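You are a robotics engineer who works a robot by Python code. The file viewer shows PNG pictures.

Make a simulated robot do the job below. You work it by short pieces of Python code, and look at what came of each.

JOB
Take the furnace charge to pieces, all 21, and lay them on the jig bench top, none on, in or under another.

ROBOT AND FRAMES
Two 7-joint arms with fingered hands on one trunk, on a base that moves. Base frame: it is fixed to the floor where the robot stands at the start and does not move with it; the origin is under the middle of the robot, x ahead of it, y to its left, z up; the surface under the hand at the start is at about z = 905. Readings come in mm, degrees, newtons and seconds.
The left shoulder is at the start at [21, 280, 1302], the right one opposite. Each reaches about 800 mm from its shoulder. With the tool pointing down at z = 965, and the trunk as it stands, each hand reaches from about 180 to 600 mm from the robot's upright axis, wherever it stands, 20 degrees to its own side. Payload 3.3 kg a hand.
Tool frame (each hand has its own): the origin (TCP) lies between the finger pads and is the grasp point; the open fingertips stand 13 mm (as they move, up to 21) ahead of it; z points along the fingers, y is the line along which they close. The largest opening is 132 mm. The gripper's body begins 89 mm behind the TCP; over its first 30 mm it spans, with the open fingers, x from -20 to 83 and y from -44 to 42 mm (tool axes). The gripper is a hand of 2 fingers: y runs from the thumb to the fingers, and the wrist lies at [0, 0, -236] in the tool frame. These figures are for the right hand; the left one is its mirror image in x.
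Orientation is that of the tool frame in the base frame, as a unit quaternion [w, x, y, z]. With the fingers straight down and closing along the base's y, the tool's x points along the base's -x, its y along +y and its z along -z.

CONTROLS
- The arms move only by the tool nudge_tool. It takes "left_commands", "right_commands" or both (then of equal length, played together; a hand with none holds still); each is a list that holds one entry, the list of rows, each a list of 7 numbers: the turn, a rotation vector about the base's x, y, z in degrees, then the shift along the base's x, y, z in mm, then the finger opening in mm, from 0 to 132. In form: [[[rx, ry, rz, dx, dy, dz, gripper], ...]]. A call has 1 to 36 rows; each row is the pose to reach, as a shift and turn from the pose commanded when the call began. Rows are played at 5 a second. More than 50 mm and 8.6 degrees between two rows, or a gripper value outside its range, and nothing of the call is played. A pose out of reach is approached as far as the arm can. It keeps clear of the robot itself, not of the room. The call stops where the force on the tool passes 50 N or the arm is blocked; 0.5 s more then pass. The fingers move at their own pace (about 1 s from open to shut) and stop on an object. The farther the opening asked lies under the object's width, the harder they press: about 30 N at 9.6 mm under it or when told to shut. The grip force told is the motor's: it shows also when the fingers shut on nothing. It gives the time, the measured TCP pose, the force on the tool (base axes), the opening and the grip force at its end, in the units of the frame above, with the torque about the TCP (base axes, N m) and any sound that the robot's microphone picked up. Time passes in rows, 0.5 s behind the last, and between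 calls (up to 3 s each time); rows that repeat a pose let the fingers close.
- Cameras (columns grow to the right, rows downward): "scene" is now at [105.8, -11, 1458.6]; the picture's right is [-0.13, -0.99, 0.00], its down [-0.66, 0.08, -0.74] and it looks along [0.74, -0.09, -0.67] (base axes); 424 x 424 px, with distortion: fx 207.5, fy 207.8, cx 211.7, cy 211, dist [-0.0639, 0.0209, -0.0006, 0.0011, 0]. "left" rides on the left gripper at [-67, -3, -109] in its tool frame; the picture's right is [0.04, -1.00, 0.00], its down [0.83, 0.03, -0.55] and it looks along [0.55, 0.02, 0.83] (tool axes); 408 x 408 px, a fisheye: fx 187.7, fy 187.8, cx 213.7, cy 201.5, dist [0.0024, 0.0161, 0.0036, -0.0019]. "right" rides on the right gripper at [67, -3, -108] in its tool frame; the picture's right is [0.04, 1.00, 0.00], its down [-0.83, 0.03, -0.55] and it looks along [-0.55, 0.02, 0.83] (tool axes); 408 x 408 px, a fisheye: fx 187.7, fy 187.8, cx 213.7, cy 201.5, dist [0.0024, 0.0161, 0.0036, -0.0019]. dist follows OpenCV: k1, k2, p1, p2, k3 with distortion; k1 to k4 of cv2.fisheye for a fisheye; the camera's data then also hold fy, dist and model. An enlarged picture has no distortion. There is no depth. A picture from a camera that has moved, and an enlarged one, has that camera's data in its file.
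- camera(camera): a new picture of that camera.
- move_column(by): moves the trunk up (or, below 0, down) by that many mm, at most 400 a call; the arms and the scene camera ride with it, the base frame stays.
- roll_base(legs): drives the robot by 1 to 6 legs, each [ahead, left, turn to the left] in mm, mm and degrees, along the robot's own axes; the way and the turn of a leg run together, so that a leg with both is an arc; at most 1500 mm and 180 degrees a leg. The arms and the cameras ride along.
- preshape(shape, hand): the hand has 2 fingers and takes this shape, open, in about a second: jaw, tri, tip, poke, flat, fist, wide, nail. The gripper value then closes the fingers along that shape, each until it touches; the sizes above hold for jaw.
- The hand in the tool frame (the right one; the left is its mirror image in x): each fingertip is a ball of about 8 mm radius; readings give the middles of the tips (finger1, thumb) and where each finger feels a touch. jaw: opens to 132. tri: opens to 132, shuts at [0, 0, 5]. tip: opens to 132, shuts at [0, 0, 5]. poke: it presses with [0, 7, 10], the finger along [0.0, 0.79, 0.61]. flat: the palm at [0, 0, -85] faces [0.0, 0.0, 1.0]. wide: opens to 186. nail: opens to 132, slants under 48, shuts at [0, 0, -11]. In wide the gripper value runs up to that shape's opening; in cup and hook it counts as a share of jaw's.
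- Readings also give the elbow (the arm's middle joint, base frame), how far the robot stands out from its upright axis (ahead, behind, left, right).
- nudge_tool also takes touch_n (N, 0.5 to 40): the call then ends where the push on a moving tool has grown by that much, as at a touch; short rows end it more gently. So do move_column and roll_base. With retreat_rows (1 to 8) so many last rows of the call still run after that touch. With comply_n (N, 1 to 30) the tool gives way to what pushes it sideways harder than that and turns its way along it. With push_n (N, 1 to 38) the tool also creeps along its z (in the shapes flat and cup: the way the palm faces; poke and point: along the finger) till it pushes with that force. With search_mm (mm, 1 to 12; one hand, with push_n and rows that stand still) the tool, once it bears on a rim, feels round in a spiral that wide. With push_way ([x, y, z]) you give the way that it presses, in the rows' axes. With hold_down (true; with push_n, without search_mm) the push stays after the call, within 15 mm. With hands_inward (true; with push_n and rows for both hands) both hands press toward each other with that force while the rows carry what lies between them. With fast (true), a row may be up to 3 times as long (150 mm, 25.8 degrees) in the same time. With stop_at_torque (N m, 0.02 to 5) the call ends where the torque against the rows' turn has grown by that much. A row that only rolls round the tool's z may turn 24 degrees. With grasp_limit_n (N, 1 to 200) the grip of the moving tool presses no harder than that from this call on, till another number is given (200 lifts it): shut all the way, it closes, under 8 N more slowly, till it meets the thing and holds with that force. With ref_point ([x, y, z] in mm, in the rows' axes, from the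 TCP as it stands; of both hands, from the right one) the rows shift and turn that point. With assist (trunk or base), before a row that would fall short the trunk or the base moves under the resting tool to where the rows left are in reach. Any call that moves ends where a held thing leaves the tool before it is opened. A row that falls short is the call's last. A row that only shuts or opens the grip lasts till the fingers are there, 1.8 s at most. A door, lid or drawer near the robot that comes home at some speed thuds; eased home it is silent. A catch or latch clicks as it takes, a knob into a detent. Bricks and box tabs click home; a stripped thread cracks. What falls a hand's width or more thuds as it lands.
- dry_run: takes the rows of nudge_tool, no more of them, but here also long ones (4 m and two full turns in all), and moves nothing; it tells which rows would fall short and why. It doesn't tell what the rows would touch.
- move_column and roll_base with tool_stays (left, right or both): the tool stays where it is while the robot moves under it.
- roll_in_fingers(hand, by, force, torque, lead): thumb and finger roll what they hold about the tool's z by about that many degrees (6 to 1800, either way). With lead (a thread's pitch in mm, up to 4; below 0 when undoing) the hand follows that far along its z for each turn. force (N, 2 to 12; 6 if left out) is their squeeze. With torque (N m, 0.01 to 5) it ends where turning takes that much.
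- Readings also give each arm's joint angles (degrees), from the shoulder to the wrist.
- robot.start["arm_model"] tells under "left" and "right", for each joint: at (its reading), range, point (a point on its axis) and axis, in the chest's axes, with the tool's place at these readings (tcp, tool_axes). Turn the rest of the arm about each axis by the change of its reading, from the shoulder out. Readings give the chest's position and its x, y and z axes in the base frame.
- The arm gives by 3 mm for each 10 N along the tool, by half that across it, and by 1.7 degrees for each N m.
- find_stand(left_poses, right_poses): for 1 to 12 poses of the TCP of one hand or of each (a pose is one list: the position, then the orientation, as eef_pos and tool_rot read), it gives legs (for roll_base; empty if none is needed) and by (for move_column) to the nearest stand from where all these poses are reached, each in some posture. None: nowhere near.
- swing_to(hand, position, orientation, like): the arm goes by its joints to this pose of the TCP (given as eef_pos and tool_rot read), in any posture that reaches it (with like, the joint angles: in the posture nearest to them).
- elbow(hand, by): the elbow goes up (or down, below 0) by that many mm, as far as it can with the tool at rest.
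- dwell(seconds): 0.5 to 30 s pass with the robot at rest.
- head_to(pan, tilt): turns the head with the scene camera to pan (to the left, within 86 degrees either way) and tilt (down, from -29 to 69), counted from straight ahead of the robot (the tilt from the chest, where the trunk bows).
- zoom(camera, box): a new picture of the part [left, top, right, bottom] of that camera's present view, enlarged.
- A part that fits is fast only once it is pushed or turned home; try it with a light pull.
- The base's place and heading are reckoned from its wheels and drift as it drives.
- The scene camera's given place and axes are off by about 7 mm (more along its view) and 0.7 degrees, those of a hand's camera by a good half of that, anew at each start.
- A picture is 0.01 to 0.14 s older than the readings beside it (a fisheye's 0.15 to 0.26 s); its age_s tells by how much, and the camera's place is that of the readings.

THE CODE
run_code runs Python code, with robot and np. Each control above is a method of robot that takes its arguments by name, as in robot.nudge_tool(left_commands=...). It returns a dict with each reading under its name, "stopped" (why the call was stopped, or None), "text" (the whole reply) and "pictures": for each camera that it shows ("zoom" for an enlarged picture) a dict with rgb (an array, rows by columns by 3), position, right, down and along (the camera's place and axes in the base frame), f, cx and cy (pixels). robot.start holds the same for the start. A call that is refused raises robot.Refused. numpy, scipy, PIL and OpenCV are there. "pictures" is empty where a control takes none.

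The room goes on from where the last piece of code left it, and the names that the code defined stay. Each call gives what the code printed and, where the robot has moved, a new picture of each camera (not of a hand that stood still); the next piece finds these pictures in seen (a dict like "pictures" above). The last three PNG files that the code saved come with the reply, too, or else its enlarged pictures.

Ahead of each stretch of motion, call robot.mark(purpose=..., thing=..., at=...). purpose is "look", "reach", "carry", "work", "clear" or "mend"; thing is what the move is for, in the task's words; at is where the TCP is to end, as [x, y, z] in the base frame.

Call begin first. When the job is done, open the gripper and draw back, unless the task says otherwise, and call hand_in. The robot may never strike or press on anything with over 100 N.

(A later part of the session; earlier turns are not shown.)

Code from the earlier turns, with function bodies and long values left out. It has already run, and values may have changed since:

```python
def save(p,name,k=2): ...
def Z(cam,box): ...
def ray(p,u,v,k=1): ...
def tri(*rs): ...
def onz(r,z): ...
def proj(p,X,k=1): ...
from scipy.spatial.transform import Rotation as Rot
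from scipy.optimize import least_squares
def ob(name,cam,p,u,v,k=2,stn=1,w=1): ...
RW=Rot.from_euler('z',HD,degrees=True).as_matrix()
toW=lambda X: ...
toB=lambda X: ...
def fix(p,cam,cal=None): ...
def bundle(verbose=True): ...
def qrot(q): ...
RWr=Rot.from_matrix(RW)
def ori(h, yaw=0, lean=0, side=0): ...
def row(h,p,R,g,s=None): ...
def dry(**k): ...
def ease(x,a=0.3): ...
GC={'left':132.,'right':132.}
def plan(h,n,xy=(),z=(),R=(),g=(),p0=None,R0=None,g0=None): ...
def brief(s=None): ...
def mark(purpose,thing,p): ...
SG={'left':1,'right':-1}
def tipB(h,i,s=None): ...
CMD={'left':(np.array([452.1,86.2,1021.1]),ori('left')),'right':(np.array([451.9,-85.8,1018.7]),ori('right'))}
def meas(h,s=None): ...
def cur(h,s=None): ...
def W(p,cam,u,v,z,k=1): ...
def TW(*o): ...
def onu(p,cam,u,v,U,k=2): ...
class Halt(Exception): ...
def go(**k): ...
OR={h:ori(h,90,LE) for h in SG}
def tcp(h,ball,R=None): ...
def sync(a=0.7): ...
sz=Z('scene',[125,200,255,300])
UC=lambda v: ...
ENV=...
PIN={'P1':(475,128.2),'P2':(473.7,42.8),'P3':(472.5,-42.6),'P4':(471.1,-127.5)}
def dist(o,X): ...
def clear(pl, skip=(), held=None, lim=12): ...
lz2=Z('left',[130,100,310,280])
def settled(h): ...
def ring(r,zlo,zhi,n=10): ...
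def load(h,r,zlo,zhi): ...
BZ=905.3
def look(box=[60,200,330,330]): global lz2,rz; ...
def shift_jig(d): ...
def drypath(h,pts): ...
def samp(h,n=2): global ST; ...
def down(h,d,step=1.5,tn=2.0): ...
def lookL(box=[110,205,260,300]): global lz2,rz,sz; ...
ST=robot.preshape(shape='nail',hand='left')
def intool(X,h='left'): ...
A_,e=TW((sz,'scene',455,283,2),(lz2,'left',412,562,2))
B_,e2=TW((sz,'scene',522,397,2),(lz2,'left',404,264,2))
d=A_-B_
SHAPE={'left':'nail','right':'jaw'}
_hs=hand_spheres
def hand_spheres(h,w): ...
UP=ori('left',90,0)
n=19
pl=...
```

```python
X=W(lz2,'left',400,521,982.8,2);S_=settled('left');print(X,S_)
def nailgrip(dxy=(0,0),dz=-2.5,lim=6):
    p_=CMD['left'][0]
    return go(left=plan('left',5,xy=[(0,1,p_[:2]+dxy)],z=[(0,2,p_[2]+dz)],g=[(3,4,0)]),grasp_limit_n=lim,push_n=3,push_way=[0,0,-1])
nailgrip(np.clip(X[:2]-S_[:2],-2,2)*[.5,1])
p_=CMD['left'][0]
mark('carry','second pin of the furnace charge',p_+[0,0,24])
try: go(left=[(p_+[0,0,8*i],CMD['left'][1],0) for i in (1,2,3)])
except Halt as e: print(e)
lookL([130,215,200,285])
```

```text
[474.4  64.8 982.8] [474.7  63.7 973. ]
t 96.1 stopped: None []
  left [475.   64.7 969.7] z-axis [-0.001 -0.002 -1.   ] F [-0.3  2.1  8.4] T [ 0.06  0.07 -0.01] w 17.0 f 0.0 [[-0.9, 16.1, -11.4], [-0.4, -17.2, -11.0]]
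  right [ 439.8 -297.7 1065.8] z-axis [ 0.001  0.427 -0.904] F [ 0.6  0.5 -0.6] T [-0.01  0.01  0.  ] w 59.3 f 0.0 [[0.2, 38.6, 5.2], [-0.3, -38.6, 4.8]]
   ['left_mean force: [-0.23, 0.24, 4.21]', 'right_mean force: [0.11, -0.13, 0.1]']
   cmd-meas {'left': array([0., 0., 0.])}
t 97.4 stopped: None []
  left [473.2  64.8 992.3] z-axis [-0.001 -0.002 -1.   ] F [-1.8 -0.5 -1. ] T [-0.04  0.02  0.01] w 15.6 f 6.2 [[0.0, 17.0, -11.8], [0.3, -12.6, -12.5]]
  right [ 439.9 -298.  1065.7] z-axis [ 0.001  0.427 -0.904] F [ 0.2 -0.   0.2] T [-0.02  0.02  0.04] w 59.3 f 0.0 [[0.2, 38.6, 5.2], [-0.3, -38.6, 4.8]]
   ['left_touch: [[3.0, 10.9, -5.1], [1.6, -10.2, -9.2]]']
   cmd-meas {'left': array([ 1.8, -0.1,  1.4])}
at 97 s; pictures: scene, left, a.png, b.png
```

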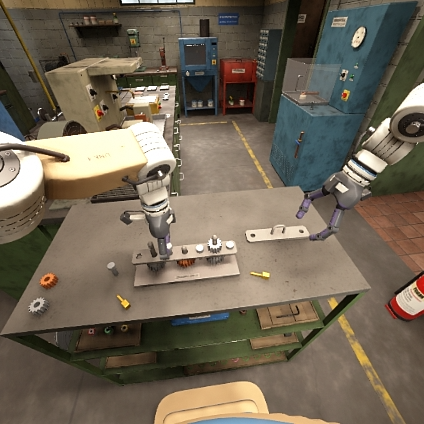

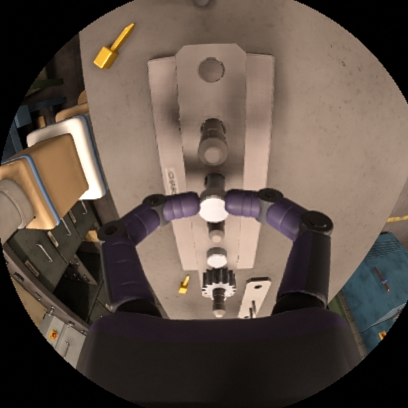

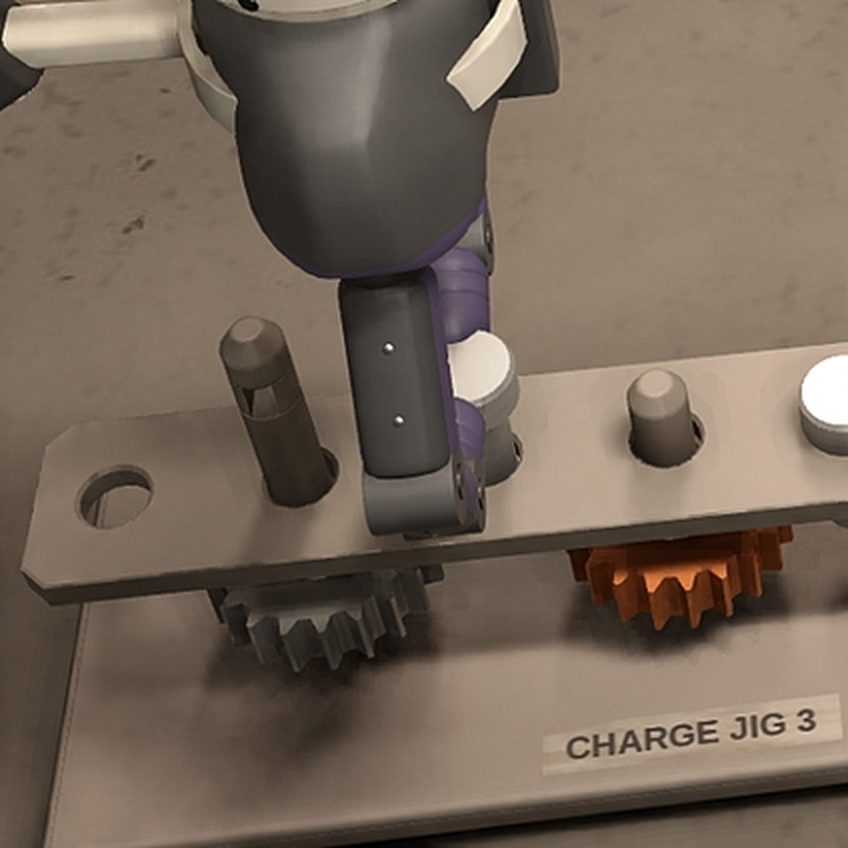

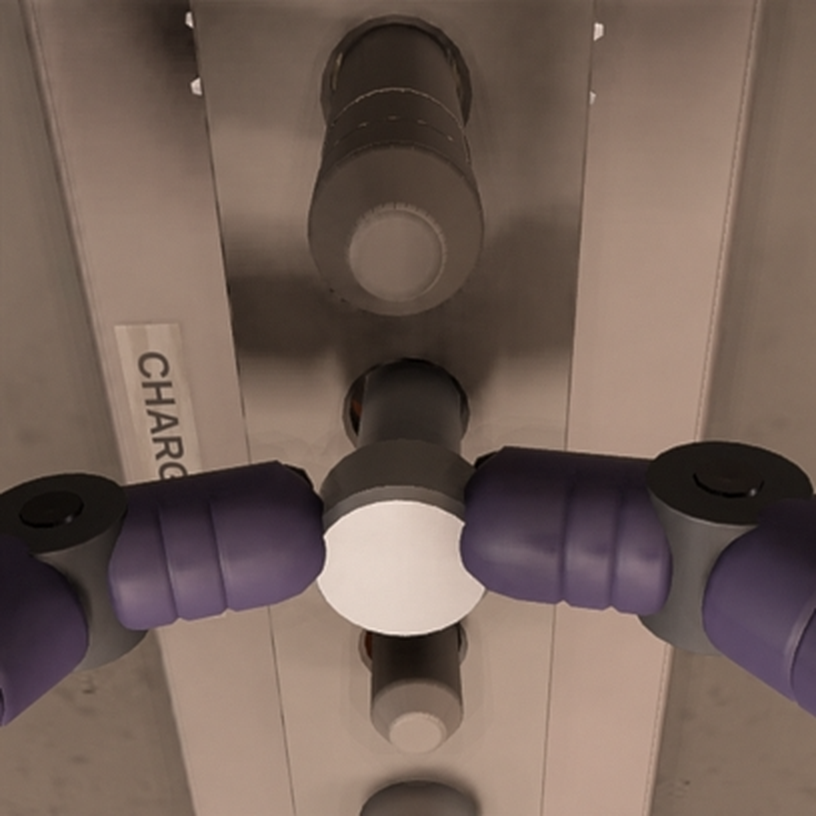

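```python
CMD['left']=(CMD['left'][0]+[-.5,0,-1.4],CMD['left'][1])
def pinload(dx=(0,-3)): 
    return np.array([[dx[0],dx[1],z,7 if z<0 else 11] for z in(-27,-20,-10,0,5)],float)
pl=plan('left',20,z=[(0,8,1072),(12,20,948)],xy=[(5.5,17.5,(470,295))])
WH={'left':15}
clear({'left':pl},skip=['P2'],held={'left':pinload()})
mark('carry','second pin of the furnace charge',[470,295,940])
try: go(left=pl)
except Halt as e: print(e)
lookL([55,245,125,315])
```

```text
{('left-load', 'bench'): (8.7, 20), ('left-load', 'postL'): (11.0, 9), ('left-load', 'tray'): (-10.8, 1), ('hands', ''): (311.4, 1)}
t 102.5 stopped: None []
  left [469.3 293.8 948.1] z-axis [-0.001  0.006 -1.   ] F [-0.3  0.5 -1. ] T [-0.01  0.02  0.  ] w 15.7 f 6.4 [[0.0, 17.0, -11.8], [0.3, -12.6, -12.5]]
  right [ 439.9 -297.4 1065.7] z-axis [ 0.002  0.427 -0.904] F [-0.2  0.1  0.1] T [-0.03  0.01 -0.01] w 59.3 f 0.0 [[0.2, 38.6, 5.2], [-0.3, -38.6, 4.8]]
   ['left_touch: [[2.8, 11.0, -10.3], [0.6, -9.1, -11.6]]']
   cmd-meas {'left': array([ 0.7,  1.2, -0.1])}
at 103 s; pictures: scene, left, a.png, b.png
```

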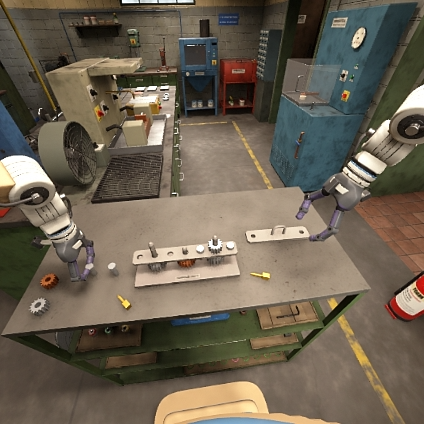

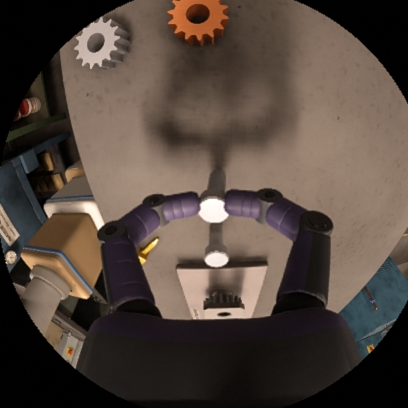

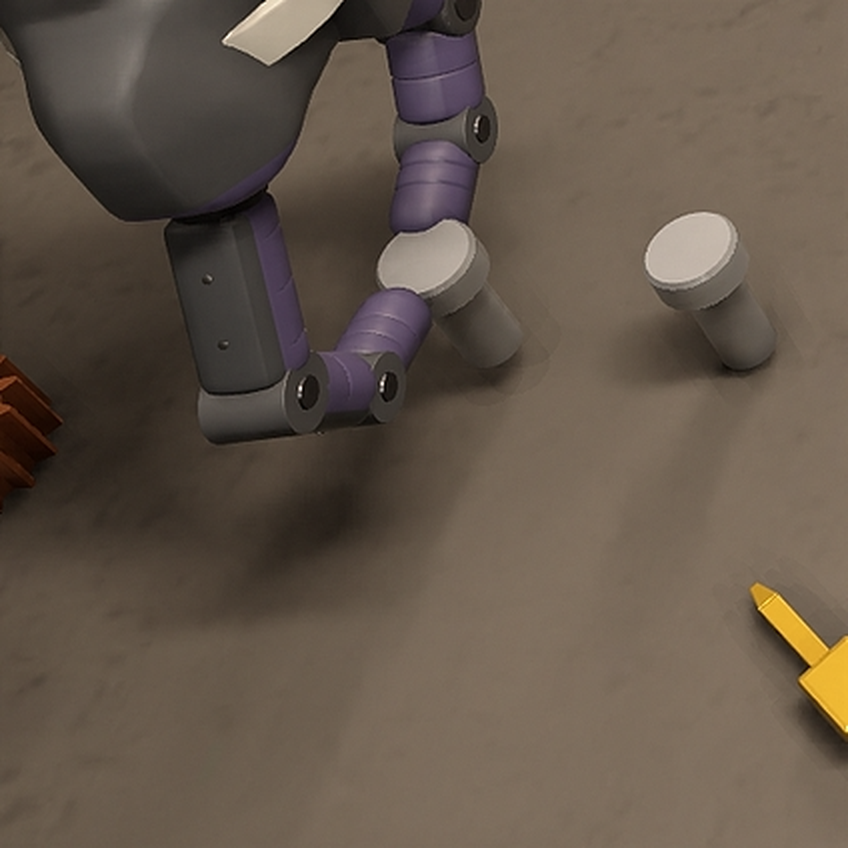

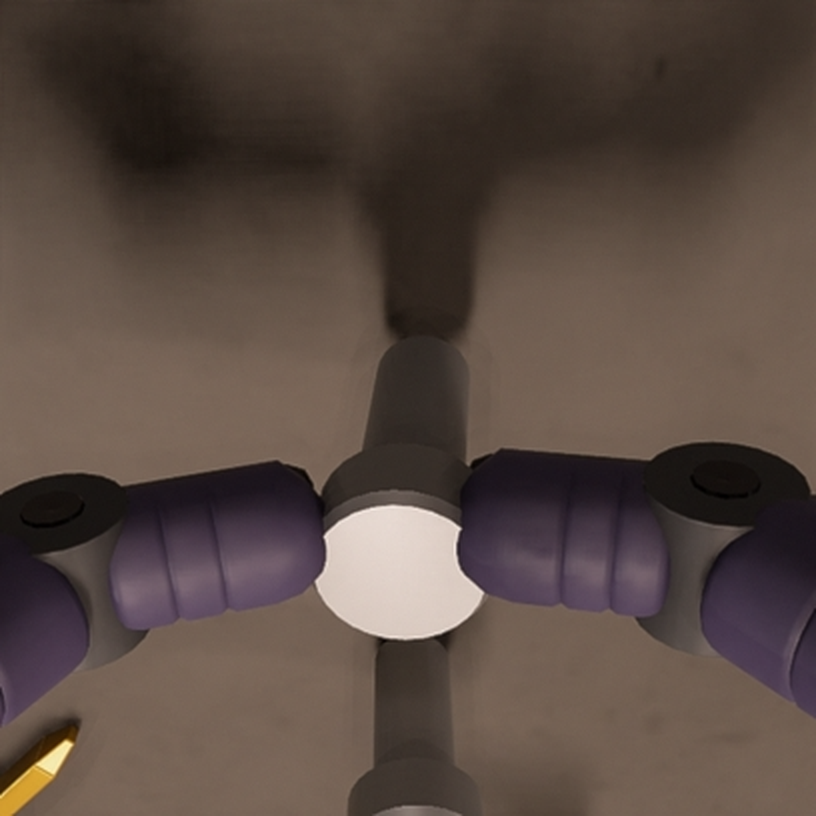

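```python
def pinpose(a1,a2,b1,b2):
    A_,e=TW((sz,'scene',*a1,2),(lz2,'left',*a2,2));B_,e2=TW((sz,'scene',*b1,2),(lz2,'left',*b2,2))
    d=A_-B_;print('top',A_,e,'end',B_,e2,'len',np.linalg.norm(d),'tilt u,v',np.degrees(np.arctan2(d[0],d[2])),np.degrees(np.arctan2(d[1],d[2])),'TCP',settled('left'))
    return A_,B_
A_,B_=pinpose((425,257),(400,571),(492,338),(423,372))
print('P1',W(sz,'scene',690,250,952.8,2),W(sz,'scene',746,341,907.5,2))
```

```text
top [470.5 291.  961.8] [0.3 0.3] end [474.5 294.2 917.5] [0.2 0.2] len 44.605252994067186 tilt u,v -5.177783262923649 -4.114768155193804 TCP [471.2 293.4 947.2]
P1 [469.4 231.2 952.8] [471.1 232.9 907.5]
at 103 s; pictures: none, as the robot has not moved
```

```python
def plumb_down(A_,B_):
    d=A_-B_;d/=np.linalg.norm(d);ax=np.cross(d,[0,0,1]);Q=Rot.from_rotvec(ax/np.linalg.norm(ax)*np.arccos(d[2]))
    S_=settled('left');gap=(S_+Q.apply(B_-S_))[2]-2.2-BZ;print('gap',gap)
    p_=CMD['left'][0];R2=Q*CMD['left'][1]
    rows=plan('left',2,R=[(0,2,R2)],z=[(0,2,p_[2]-gap+3.5)])
    rows+=[(rows[-1][0]-[0,0,1.2*i],R2,GC['left']) for i in range(1,7)]
    go(left=rows,touch_n=1.5)
plumb_down(A_,B_)
lookL([55,245,125,315])
```

```text
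gap 9.855343637560281
t 104.3 stopped: stopped in row 6 (left hand): the force on the tool changed by as much as was asked; the commanded pose now lies on the row's line, as far along as the tool got []
  left [470.6 293.9 939.8] z-axis [-0.087 -0.07  -0.994] F [-0.1 -0.  -1.3] T [-0.    0.01 -0.01] w 15.3 f 6.0 [[-0.2, 16.1, -11.9], [0.3, -12.6, -12.5]]
  right [ 440.  -297.3 1065.7] z-axis [ 0.002  0.427 -0.904] F [0.  0.5 0. ] T [ 0.02 -0.    0.01] w 59.3 f 0.1 [[0.2, 38.6, 5.2], [-0.3, -38.6, 4.8]]
   ['left_touch: [[2.0, 11.5, -9.5], [0.8, -10.4, -10.4]]']
   cmd-meas {'left': array([0., 0., 0.])}
at 104 s; pictures: scene, left, a.png, b.png
```

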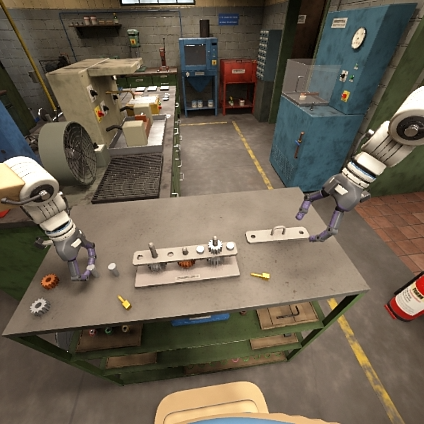

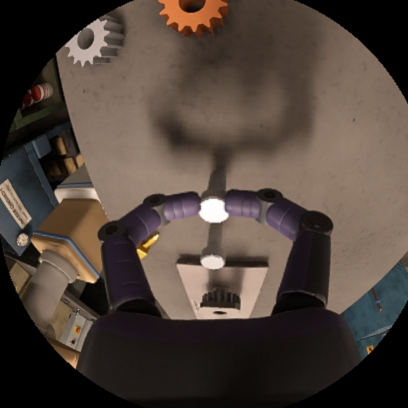

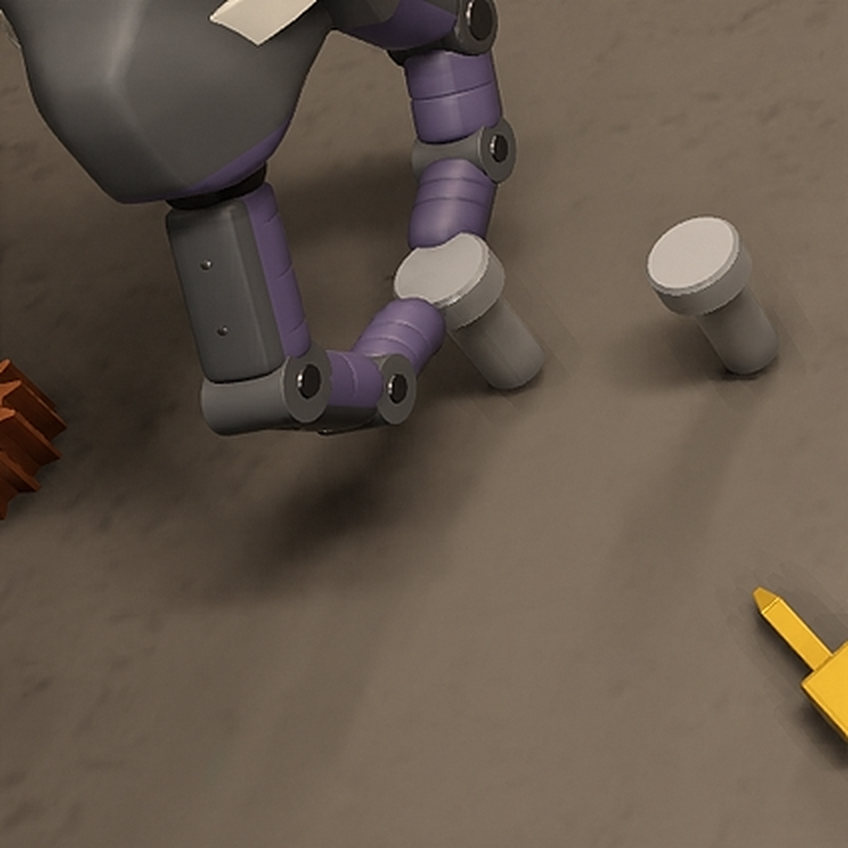

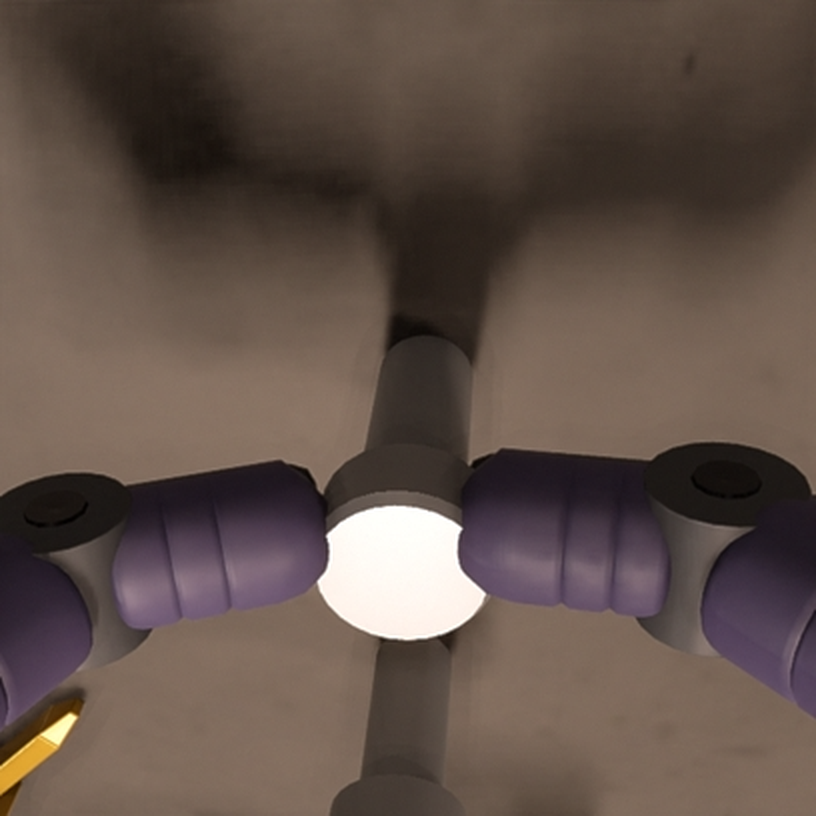

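```python
A_,B_=pinpose((441,270),(403,572),(514,361),(426,371))
print('extinguisher',W(seen['scene'],'scene',392,314,0),W(seen['scene'],'scene',424,285,400))
def q_(R_): 
    x,y,z,w=(RWr*R_).as_quat(); return [float(w),float(x),float(y),float(z)]
def pose(p,R_): return [float(x) for x in toB(p)]+q_(R_)
OL=OR['left']
for nm,ps in {'P4 up':[pose([472.5,-107,968],UP),pose([472.5,-107,1070],UP)],
  'UGR':[pose([473,-65,987],OL),pose([473,-65,1060],OL)],
  'tray back':[pose([580,20,918],OL),pose([580,20,1000],OL),pose([520,20,1040],OL)],
  'right side':[pose([470,-230,922],ori('left',150,25)),pose([385,-290,922],ori('left',150,25))],
  }.items():
    print(nm,robot.find_stand(left_poses=ps)['text'])
```

```text
top [473.5 292.5 953.4] [0.1 0.1] end [473.7 292.8 908.8] [0.5 0.5] len 44.618795590641625 tilt u,v -0.29604055276020885 -0.4437681129203145 TCP [472.5 295.1 939.9]
extinguisher [  476.4 -1271.1     0. ] [  486.7 -1214.    400. ]
P4 up legs: [[0.0, -150.0, 0.0], [0.0, 0.0, -15.0]]
by: 0.0
UGR legs: [[0.0, 0.0, -15.0]]
by: 0.0
tray back legs: [[0.0, 0.0, -30.0]]
by: -100.0
right side legs: [[0.0, -150.0, 0.0], [0.0, 0.0, -15.0]]
by: 0.0
at 104 s; pictures: scene
```

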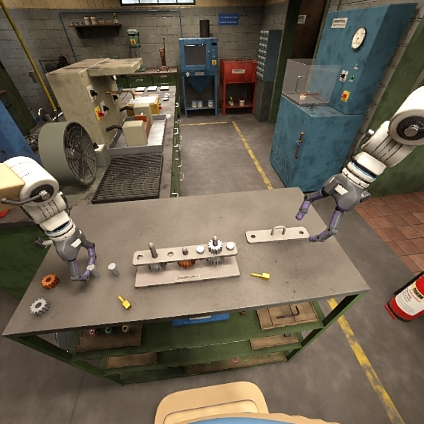

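```python
def ok(pts,D):
    t=drypath('left',[([470,290,1050],ori('left',90,10))]+[(np.array(p_)+[0,D,0],R_) for p_,R_ in pts])
    return 'ok' if t.startswith('every') else t[t.find('(row'):][:95]
o=lambda y,l:ori('left',y,l)
tests={
'P4':[([472,-107,1070],UP),([472,-107,968],UP)],
'pinR1':[([475,-190,1000],UP),([475,-190,940],UP)],
'pinR2':[([475,-250,1000],UP),([475,-250,940],UP)],
'pinL1':[([408,262,1000],UP),([408,262,940],UP)],
'pinL2':[([408,325,1000],UP),([408,325,940],UP)],
'sL':[([475,106,1040],o(90,22)),([475,106,917],o(90,22))],
'tray0':[([474,20,972],UP),([474,20,1045],UP),([570,20,1040],UP),([570,20,918],UP)],
'tray10':[([474,20,972],o(90,-8)),([474,20,1045],o(90,-8)),([565,20,1000],o(90,0)),([565,20,918],o(90,0))],
'gR1':[([470,-260,1000],o(150,25)),([470,-260,922],o(150,25))],
'gR2':[([470,-340,1000],o(150,25)),([470,-340,922],o(150,25))],
'gR3':[([385,-290,1000],o(150,25)),([385,-290,922],o(150,25))],
'gR4':[([385,-370,1000],o(150,25)),([385,-370,922],o(150,25))],
'gR1y90':[([470,-260,1000],o(100,25)),([470,-260,922],o(100,25))],
'gR3y90':[([385,-290,1000],o(100,25)),([385,-290,922],o(100,25))],
'strip':[([372,-100,1000],o(135,22)),([372,-100,907],o(135,22)),([372,130,907],o(135,22))],
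}
for D in (260,320):
    print('D',D)
    for k,v in tests.items(): print('  ',k,ok(v,D))
```

```text
D 260
   P4 ok
   pinR1 ok
   pinR2 (row 2: the arm would meet the robot's body; short by 40.0 mm and 1.0 degrees; no clear posture
   pinL1 ok
   pinL2 ok
   sL ok
   tray0 (row 4: joint 3 at its end (1 is at the shoulder); short by 30.0 mm and 0.0 degrees; the last p
   tray10 (row 4: joint 3 at its end (1 is at the shoulder); short by 23.0 mm and 2.0 degrees; another po
   gR1 ok
   gR2 ok
   gR3 ok
   gR4 (row 2: the arm would meet the robot's body; short by 15.0 mm and 2.0 degrees; the last pose is
   gR1y90 ok
   gR3y90 ok
   strip ok
D 320
   P4 ok
   pinR1 ok
   pinR2 ok
   pinL1 ok
   pinL2 (row 2: joint 3 at its end (1 is at the shoulder); short by 31.0 mm and 1.0 degrees; another po
   sL ok
   tray0 (row 4: joint 3 at its end (1 is at the shoulder); short by 35.0 mm and 0.0 degrees; the last p
   tray10 (row 4: joint 3 at its end (1 is at the shoulder); short by 28.0 mm and 2.0 degrees; another po
   gR1 ok
   gR2 ok
   gR3 ok
   gR4 ok
   gR1y90 ok
   gR3y90 ok
   strip ok
at 104 s; pictures: scene
```

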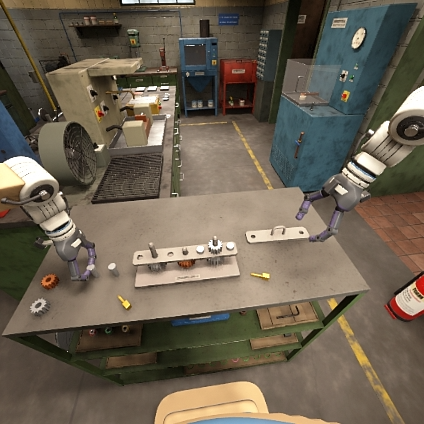

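```python
def ok(pts,D):
    t=drypath('left',[([470,290,1050],ori('left',90,10))]+[(np.array(p_)+D,R_) for p_,R_ in pts])
    return 'ok' if t.startswith('every') else t[t.find('(row'):][:95]
tests['tray0']=[([474,20,972],UP),([474,20,1045],UP),([575,20,1040],UP),([575,20,918],UP)]
tests['tray10']=[([474,20,972],o(90,10)),([474,20,1045],o(90,10)),([575,20,1020],o(90,10)),([575,20,918],o(90,10))]
tests['trayR']=[([474,20,972],UP),([474,20,1045],UP),([475,-300,1040],UP),([475,-300,918],UP)]
tests['trayL']=[([474,20,972],UP),([474,20,1045],UP),([575,-20,1040],o(90,0)),([575,-20,918],o(90,0))]
for D in ([0,310,75],[-20,310,75],[-20,310,120]):
    print('D',D)
    for k,v in tests.items(): print('  ',k,ok(v,np.array(D)))
```

```text
D [0, 310, 75]
   P4 ok
   pinR1 ok
   pinR2 ok
   pinL1 ok
   pinL2 (row 2: joint 3, 5 at its end (1 is at the shoulder); short by 45.0 mm and 1.0 degrees; another
   sL ok
   tray0 (row 4: joint 3 at its end (1 is at the shoulder); short by 54.0 mm and 0.0 degrees; another po
   tray10 (row 4: joint 3 at its end (1 is at the shoulder); short by 50.0 mm and 0.0 degrees; another po
   gR1 ok
   gR2 ok
   gR3 ok
   gR4 ok
   gR1y90 ok
   gR3y90 ok
   strip ok
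   trayR (row 4: the arm would meet the robot's body; short by 63.0 mm and 0.0 degrees; no clear posture
   trayL (row 4: joint 3 at its end (1 is at the shoulder); short by 56.0 mm and 0.0 degrees; another po
D [-20, 310, 75]
   P4 ok
   pinR1 ok
   pinR2 ok
   pinL1 ok
   pinL2 (row 2: joint 3, 5 at its end (1 is at the shoulder); short by 14.0 mm and 0.0 degrees; another
   sL ok
   tray0 (row 4: joint 3 at its end (1 is at the shoulder); short by 33.0 mm and 0.0 degrees; another po
   tray10 (row 4: joint 3 at its end (1 is at the shoulder); short by 30.0 mm and 0.0 degrees; another po
   gR1 ok
   gR2 ok
   gR3 ok
   gR4 ok
   gR1y90 ok
   gR3y90 ok
   strip ok
   trayR (row 4: the arm would meet the robot's body; short by 44.0 mm and 0.0 degrees; no clear posture
   trayL (row 4: joint 3 at its end (1 is at the shoulder); short by 32.0 mm and 0.0 degrees; another po
D [-20, 310, 120]
   P4 ok
   pinR1 ok
   pinR2 ok
   pinL1 ok
   pinL2 (row 2: joint 3, 5 at its end (1 is at the shoulder); short by 57.0 mm and 1.0 degrees; another
   sL ok
   tray0 (row 4: joint 3, 5 at its end (1 is at the shoulder); short by 47.0 mm and 1.0 degrees; another
   tray10 (row 4: joint 3 at its end (1 is at the shoulder); short by 47.0 mm and 0.0 degrees; another po
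   gR1 ok
   gR2 ok
   gR3 ok
   gR4 ok
   gR1y90 ok
   gR3y90 ok
   strip ok
   trayR (row 4: the arm would meet the robot's body; short by 60.0 mm and 0.0 degrees; no clear posture
   trayL (row 4: joint 3 at its end (1 is at the shoulder); short by 51.0 mm and 0.0 degrees; another po
at 104 s; pictures: scene
```

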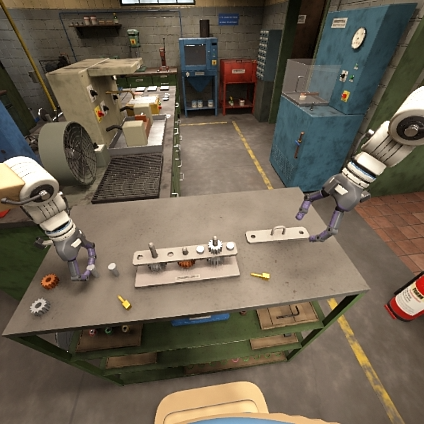

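```python
AM=robot.start['arm_model']['left']
def fk(q):
    Rr=np.eye(3);t=np.zeros(3)
    for i in range(7):
        Ri=Rot.from_rotvec(np.array(AM['axis'][i])/np.linalg.norm(AM['axis'][i])*np.radians(q[i]-AM['at'][i])).as_matrix();pt=np.array(AM['point'][i])
        t=t+Rr@(pt-Ri@pt);Rr=Rr@Ri
        if i==2: el=Rr@np.array(AM['point'][3])+t
    return Rr@np.array(AM['tcp'])+t,Rr@np.array(AM['tool_axes']).T,el
CH=toW(ST['chest position']);CA=RW.T@np.array(ST['chest axes']).T
p,R_,el=fk(ST['left_joint angles']);print(CH+CA@p,meas('left')[0],CH+CA@el,toW(ST['left_elbow']),ST['left_joint angles'])
lo,hi=np.array(AM['range']).T
def ik(p,R_,D=(0,0,0),q0=None):
    q0=np.array(ST['left_joint angles'] if q0 is None else q0,float)
    pt=CA.T@(np.array(p)+D-CH);Rt=CA.T@R_.as_matrix()
    def f(q):
        a_,b_,_=fk(q);return np.r_[a_-pt,300*Rot.from_matrix(b_@Rt.T).as_rotvec(),0.002*(q-q0)]
    s=least_squares(f,np.clip(q0,lo+4,hi-4),bounds=(lo+3,hi-3));return np.linalg.norm(s.fun[:6]).round(1),s.x
for D in ([0,310,0],[-20,310,0],[0,260,0],[-20,260,0],[0,310,75],[0,260,75]):
    for ln in (0,15,25):
        print(D,ln,*ik([575,20,918],o(90,ln),D),'|',*ik([575,20,918],o(100,ln),D))
for D in ([0,260,0],[-20,260,0],[-20,260,60],[-20,300,0]):
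  for ln in (0,20):
    print(D,ln,dry(left=[(np.array(p_)+D,o(90,ln),20) for p_ in([474,20,1045],[572,20,1020],[572,20,918])]).split('\n')[0])
```

```text
[467.9 292.8 941.1] [470.6 293.9 939.8] [ 301.9  364.9 1314.6] [ 301.2  366.8 1314.8] [95.9, 22.1, -124.1, 59.9, -65.0, 26.3, -49.4]
[0, 310, 0] 0 30.6 [  85.9    6.5 -144.    21.2  -52.4   44.8  -54.8] | 30.7 [  85.9    6.5 -144.    21.2  -52.4   44.8  -44.8]
[0, 310, 0] 15 29.6 [  83.7   13.1 -144.    18.8  -37.9   58.3  -50.2] | 20.4 [  83.2   13.1 -144.    18.   -36.3   57.7  -39.6]
[0, 310, 0] 25 31.9 [  79.6   16.8 -144.    13.9  -22.    68.4  -41.2] | 17.5 [  78.6   17.  -144.    12.6  -18.    67.1  -29.1]
[-20, 310, 0] 0 16.6 [  86.     6.6 -144.    22.   -54.3   45.4  -55.8] | 16.6 [  86.     6.6 -144.    22.   -54.3   45.4  -45.8]
[-20, 310, 0] 15 15.8 [  84.    13.5 -144.    19.7  -40.    59.   -52. ] | 6.4 [  83.5   13.4 -144.    18.9  -38.4   58.4  -41.3]
[-20, 310, 0] 25 18.0 [  79.8   17.3 -144.    14.8  -24.3   69.3  -43.5] | 3.3 [  78.7   17.4 -144.    13.1  -20.    68.3  -31.3]
[0, 260, 0] 0 29.1 [  86.1    1.5 -144.    21.8  -52.8   44.4  -49.8] | 29.1 [  86.1    1.5 -144.    21.8  -52.8   44.4  -39.8]
[0, 260, 0] 15 23.6 [  83.9    8.3 -144.    19.3  -37.9   57.4  -45.4] | 14.4 [  83.5    8.1 -144.    18.5  -36.6   56.5  -34.9]
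[0, 260, 0] 25 23.4 [  80.    12.2 -144.    14.5  -22.2   66.8  -37. ] | 9.0 [  79.1   12.2 -144.    13.4  -19.    65.2  -25.6]
[-20, 260, 0] 0 15.0 [  86.2    1.4 -144.    22.6  -54.6   44.9  -50.6] | 15.0 [  86.2    1.4 -144.    22.6  -54.6   44.9  -40.6]
[-20, 260, 0] 15 9.4 [  84.2    8.5 -144.    20.2  -39.8   58.1  -46.8] | 0.2 [  83.7    8.3 -144.    19.5  -38.5   57.2  -36.3]
[-20, 260, 0] 25 9.1 [  80.1   12.5 -144.    15.4  -24.3   67.7  -39.1] | 0.0 [  82.9   15.6 -138.1   23.8  -29.3   58.5  -34.9]
[0, 310, 75] 0 26.2 [  95.3    6.9 -144.    25.1  -61.1   48.   -59.2] | 26.2 [  95.3    6.9 -144.    25.1  -61.1   48.   -49.2]
[0, 310, 75] 15 24.9 [  93.9   14.  -144.    24.1  -48.3   60.8  -55.6] | 15.2 [  93.5   13.9 -144.    23.3  -47.    60.3  -45.1]
[0, 310, 75] 25 25.2 [  90.5   18.  -144.    20.4  -35.2   70.6  -48.9] | 9.5 [  89.7   17.9 -144.    18.6  -32.3   69.9  -37.8]
[0, 260, 75] 0 24.2 [  95.5    1.8 -144.    25.8  -60.7   48.3  -53.4] | 24.2 [  95.5    1.8 -144.    25.8  -60.7   48.3  -43.4]
[0, 260, 75] 15 17.9 [  93.9    9.  -144.    24.4  -47.2   60.7  -49.6] | 8.4 [  93.6    8.8 -144.    23.6  -46.1   59.9  -39.3]
[0, 260, 75] 25 15.3 [  90.5   13.1 -144.    20.5  -33.7   70.   -43.1] | 0.0 [  90.2   13.3 -144.    20.1  -30.8   68.3  -31.7]
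[0, 260, 0] 0 left hand would fall short: row 2, 3 (row 2: joint 3 at its end (1 is at the shoulder); short by 27.0 mm and 0.0 degrees; the last pose is in reach with the trunk moved by -50.0 mm; with assist the robot looks for a place from which the rows are in reach)
[0, 260, 0] 20 left hand would fall short: row 2, 3 (row 2: joint 3 at its end (1 is at the shoulder); short by 12.0 mm and 0.0 degrees; the last pose is in reach with the trunk moved by -50.0 mm; with assist the robot looks for a place from which the rows are in reach)
[-20, 260, 0] 0 left hand would fall short: row 2, 3 (row 2: joint 3 at its end (1 is at the shoulder); short by 6.0 mm and 0.0 degrees; another posture of the arm reaches the last pose; with assist the robot looks for a place from which the rows are in reach)
[-20, 260, 0] 20 left hand would fall short: row 3 (row 3: joint 3 at its end (1 is at the shoulder); short by 24.0 mm and 0.0 degrees; another posture of the arm reaches the last pose; with assist the robot looks for a place from which the rows are in reach)
[-20, 260, 60] 0 left hand would fall short: row 2, 3 (row 2: joint 3 at its end (1 is at the shoulder); short by 16.0 mm and 0.0 degrees; another posture of the arm reaches the last pose; with assist the robot looks for a place from which the rows are in reach)
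[-20, 260, 60] 20 every row is in reach
[-20, 300, 0] 0 left hand would fall short: row 2, 3 (row 2: joint 3 at its end (1 is at the shoulder); short by 9.0 mm and 0.0 degrees; another posture of the arm reaches the last pose; with assist the robot looks for a place from which the rows are in reach)
[-20, 300, 0] 20 left hand would fall short: row 3 (row 3: joint 3 at its end (1 is at the shoulder); short by 91.0 mm and 0.0 degrees; the last pose is in reach with the trunk moved by -50.0 mm; with assist the robot looks for a place from which the rows are in reach)
at 104 s; pictures: scene
```

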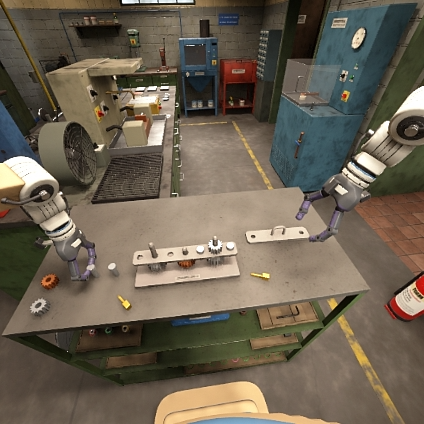

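```python
def ok2(pts,st):
    Q=Rot.from_euler('z',-st[2],degrees=True)
    t=drypath('left',[([470,290,1050],ori('left',90,10))]+[(Q.apply(np.array(p_,float)-[st[0],st[1],0]),Q*R_) for p_,R_ in pts])
    return 'ok' if t.startswith('every') else t[t.find('(row'):][:80]
def at(u,v,z,R_,zh=1010): return [([u,v,zh],R_),([u,v,z],R_)]
tests={
'P3':at(474,-22,968,UP,1070),'P4':at(472,-107,968,UP,1070),
'pinR1':at(480,-178,940,UP),'pinR2':at(480,-238,940,UP),
'UGR':at(473,-65,987,OL,1060),'UGRup':at(473,-65,987,UP,1060),
'sL':at(475,106,917,o(90,22),1040),'sR':at(473,-65,917,o(90,22),1040),'sR135':at(473,-65,917,o(135,22),1040),'sM':at(474,20,917,o(90,0),1040),
'trayUP':[([474,20,972],UP),([474,20,1045],UP),([590,20,1040],UP),([590,20,918],UP)],
'tray25':[([474,20,972],OL),([474,20,1045],OL),([590,20,1040],OL),([590,20,918],OL)],
'g1':at(470,-315,922,OL),'g2':at(470,-390,922,OL),'g3':at(385,-275,922,OL),'g4':at(385,-355,922,OL),'g2y':at(470,-390,922,o(120,25)),'g4y':at(385,-355,922,o(120,25)),
'gL':at(390,290,922,OL),
'strip':[([372,-100,1000],o(90,22)),([372,-100,907],o(90,22)),([372,130,907],o(90,22))],
'stripUP':[([372,-100,1000],UP),([372,-100,907],UP),([372,130,907],UP)],
}
for st in [(-15,-200,-15),(-15,-260,-15),(-30,-200,-25)]:
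    print(st)
    for k,v in tests.items(): print('  ',k,ok2(v,st))
```

```text
(-15, -200, -15)
   P3 ok
   P4 ok
   pinR1 ok
   pinR2 ok
   UGR ok
   UGRup ok
   sL ok
   sR ok
   sR135 ok
   sM ok
   trayUP ok
   tray25 ok
   g1 ok
   g2 (row 3: the arm would meet the robot's body; short by 31.0 mm and 0.0 degrees; t
   g3 ok
   g4 ok
   g2y ok
   g4y ok
   gL ok
   strip ok
   stripUP ok
(-15, -260, -15)
   P3 ok
   P4 ok
   pinR1 ok
   pinR2 ok
   UGR ok
   UGRup ok
   sL ok
   sR ok
   sR135 ok
   sM ok
   trayUP ok
   tray25 ok
   g1 ok
   g2 ok
   g3 ok
   g4 ok
   g2y ok
   g4y ok
   gL (row 2: joint 3, 5 at its end (1 is at the shoulder); short by 12.0 mm and 1.0 d
   strip ok
   stripUP ok
(-30, -200, -25)
   P3 ok
   P4 ok
   pinR1 ok
   pinR2 ok
   UGR ok
   UGRup ok
   sL ok
   sR ok
   sR135 ok
   sM ok
   trayUP ok
   tray25 ok
   g1 ok
   g2 ok
   g3 ok
   g4 ok
   g2y ok
   g4y ok
   gL (row 2: joint 3, 5 at its end (1 is at the shoulder); short by 172.0 mm and 12.0
   strip ok
   stripUP ok
at 104 s; pictures: scene
```

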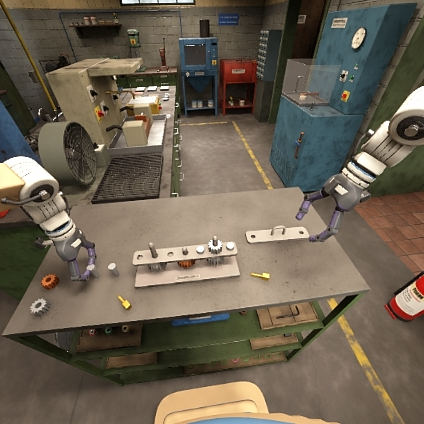

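```python
CMD['left']=(np.array([471.5,294.5,939.6]),CMD['left'][1]);GC['left']=13
pl=plan('left',10,g=[(0.5,3.5,28)],z=[(0,1,938.4),(4,10,1062)],R=[(6,10,UP)])
mark('clear','second pin of the furnace charge',pl[-1][0])
go(left=pl)
ENV['P2']=('c',473.5,292.6,11,905,953)
th=np.radians(-15)
V=np.array([[np.sin(th),-(1-np.cos(th))],[1-np.cos(th),np.sin(th)]])/th
al=np.linalg.solve(V,[-22,-250]);print(al)
before={h:meas(h) for h in SG}
mark('reach','third pin of the furnace charge',[511,-87,1062])
ST=robot.roll_base(legs=[[float(al[0]),float(al[1]),-15.0]]);brief();print(ST['robot x, y, heading'],toW([*ST['robot x, y, heading'][:2],0]))
mark('look','furnace charge',meas('left')[0])
ST=robot.head_to(pan=38,tilt=50);brief()
for h in SG: CMD[h]=meas(h)
```

```text
t 107.5 stopped: None []
  left [ 471.9  290.9 1063.2] z-axis [-0.004 -0.002 -1.   ] F [-0.4 -1.   0.9] T [0.   0.03 0.  ] w 26.7 f 0.0 [[0.3, 21.5, -11.6], [-0.7, -21.8, -10.8]]
  right [ 440.  -297.4 1065.7] z-axis [ 0.002  0.427 -0.904] F [ 1.   0.6 -0.1] T [-0.01 -0.01 -0.02] w 59.3 f 0.1 [[0.2, 38.6, 5.2], [-0.3, -38.6, 4.8]]
   cmd-meas {'left': array([-0.4,  3.6, -1.2])}
[  10.9 -251.5]
t 109.7 stopped: None []
  left [ 508.5  -83.9 1062.6] z-axis [-0.001 -0.001 -1.   ] F [-0.3  0.1  0.1] T [ 0.01  0.02 -0.02] w 26.7 f 0.1 [[0.3, 21.5, -11.6], [-0.7, -21.8, -10.8]]
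  right [ 331.3 -646.4 1066.7] z-axis [ 0.11   0.414 -0.904] F [-0.9  0.  -0.9] T [0.02 0.02 0.  ] w 59.3 f 0.0 [[0.2, 38.6, 5.2], [-0.3, -38.6, 4.8]]
[68.8, -18.2, -31.3] [ -20.9 -247.     0. ]
t 111.2 stopped: None []
  left [ 508.8  -83.5 1062.2] z-axis [-0.003 -0.003 -1.   ] F [-0.2  0.2 -0.4] T [0.01 0.   0.  ] w 26.7 f 0.0 [[0.3, 21.5, -11.6], [-0.7, -21.8, -10.8]]
  right [ 332.7 -645.7 1067.2] z-axis [ 0.108  0.413 -0.904] F [-0.1 -0.1 -1. ] T [ 0.    0.   -0.02] w 59.3 f 0.0 [[0.2, 38.6, 5.2], [-0.3, -38.6, 4.8]]
at 111 s; pictures: scene, right, left
```

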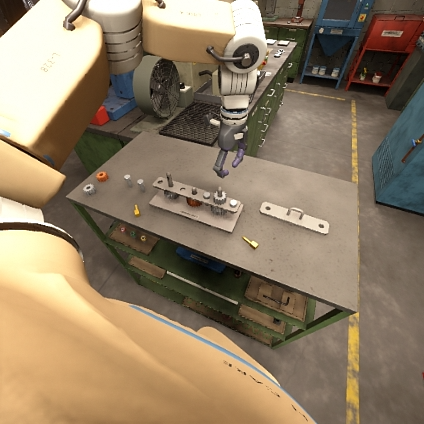

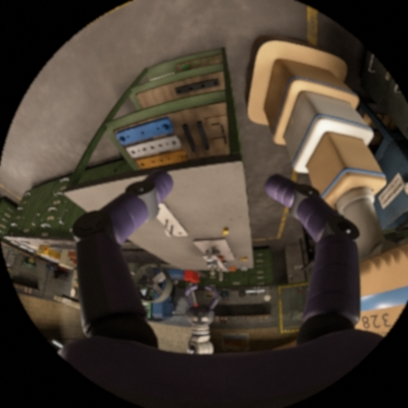

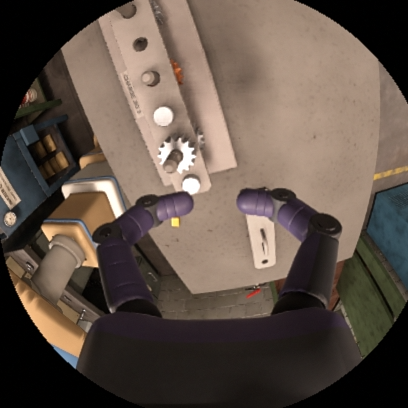

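```python
sz=Z('scene',[145,155,250,260]);lz2=Z('left',[105,0,245,205]);lz3=Z('left',[135,95,235,205])
save(sz,'a.png',2.5);save(lz2,'b.png',2.5);save(lz3,'c.png',2)
```

```text
at 111 s; pictures: a.png, b.png, c.png
```

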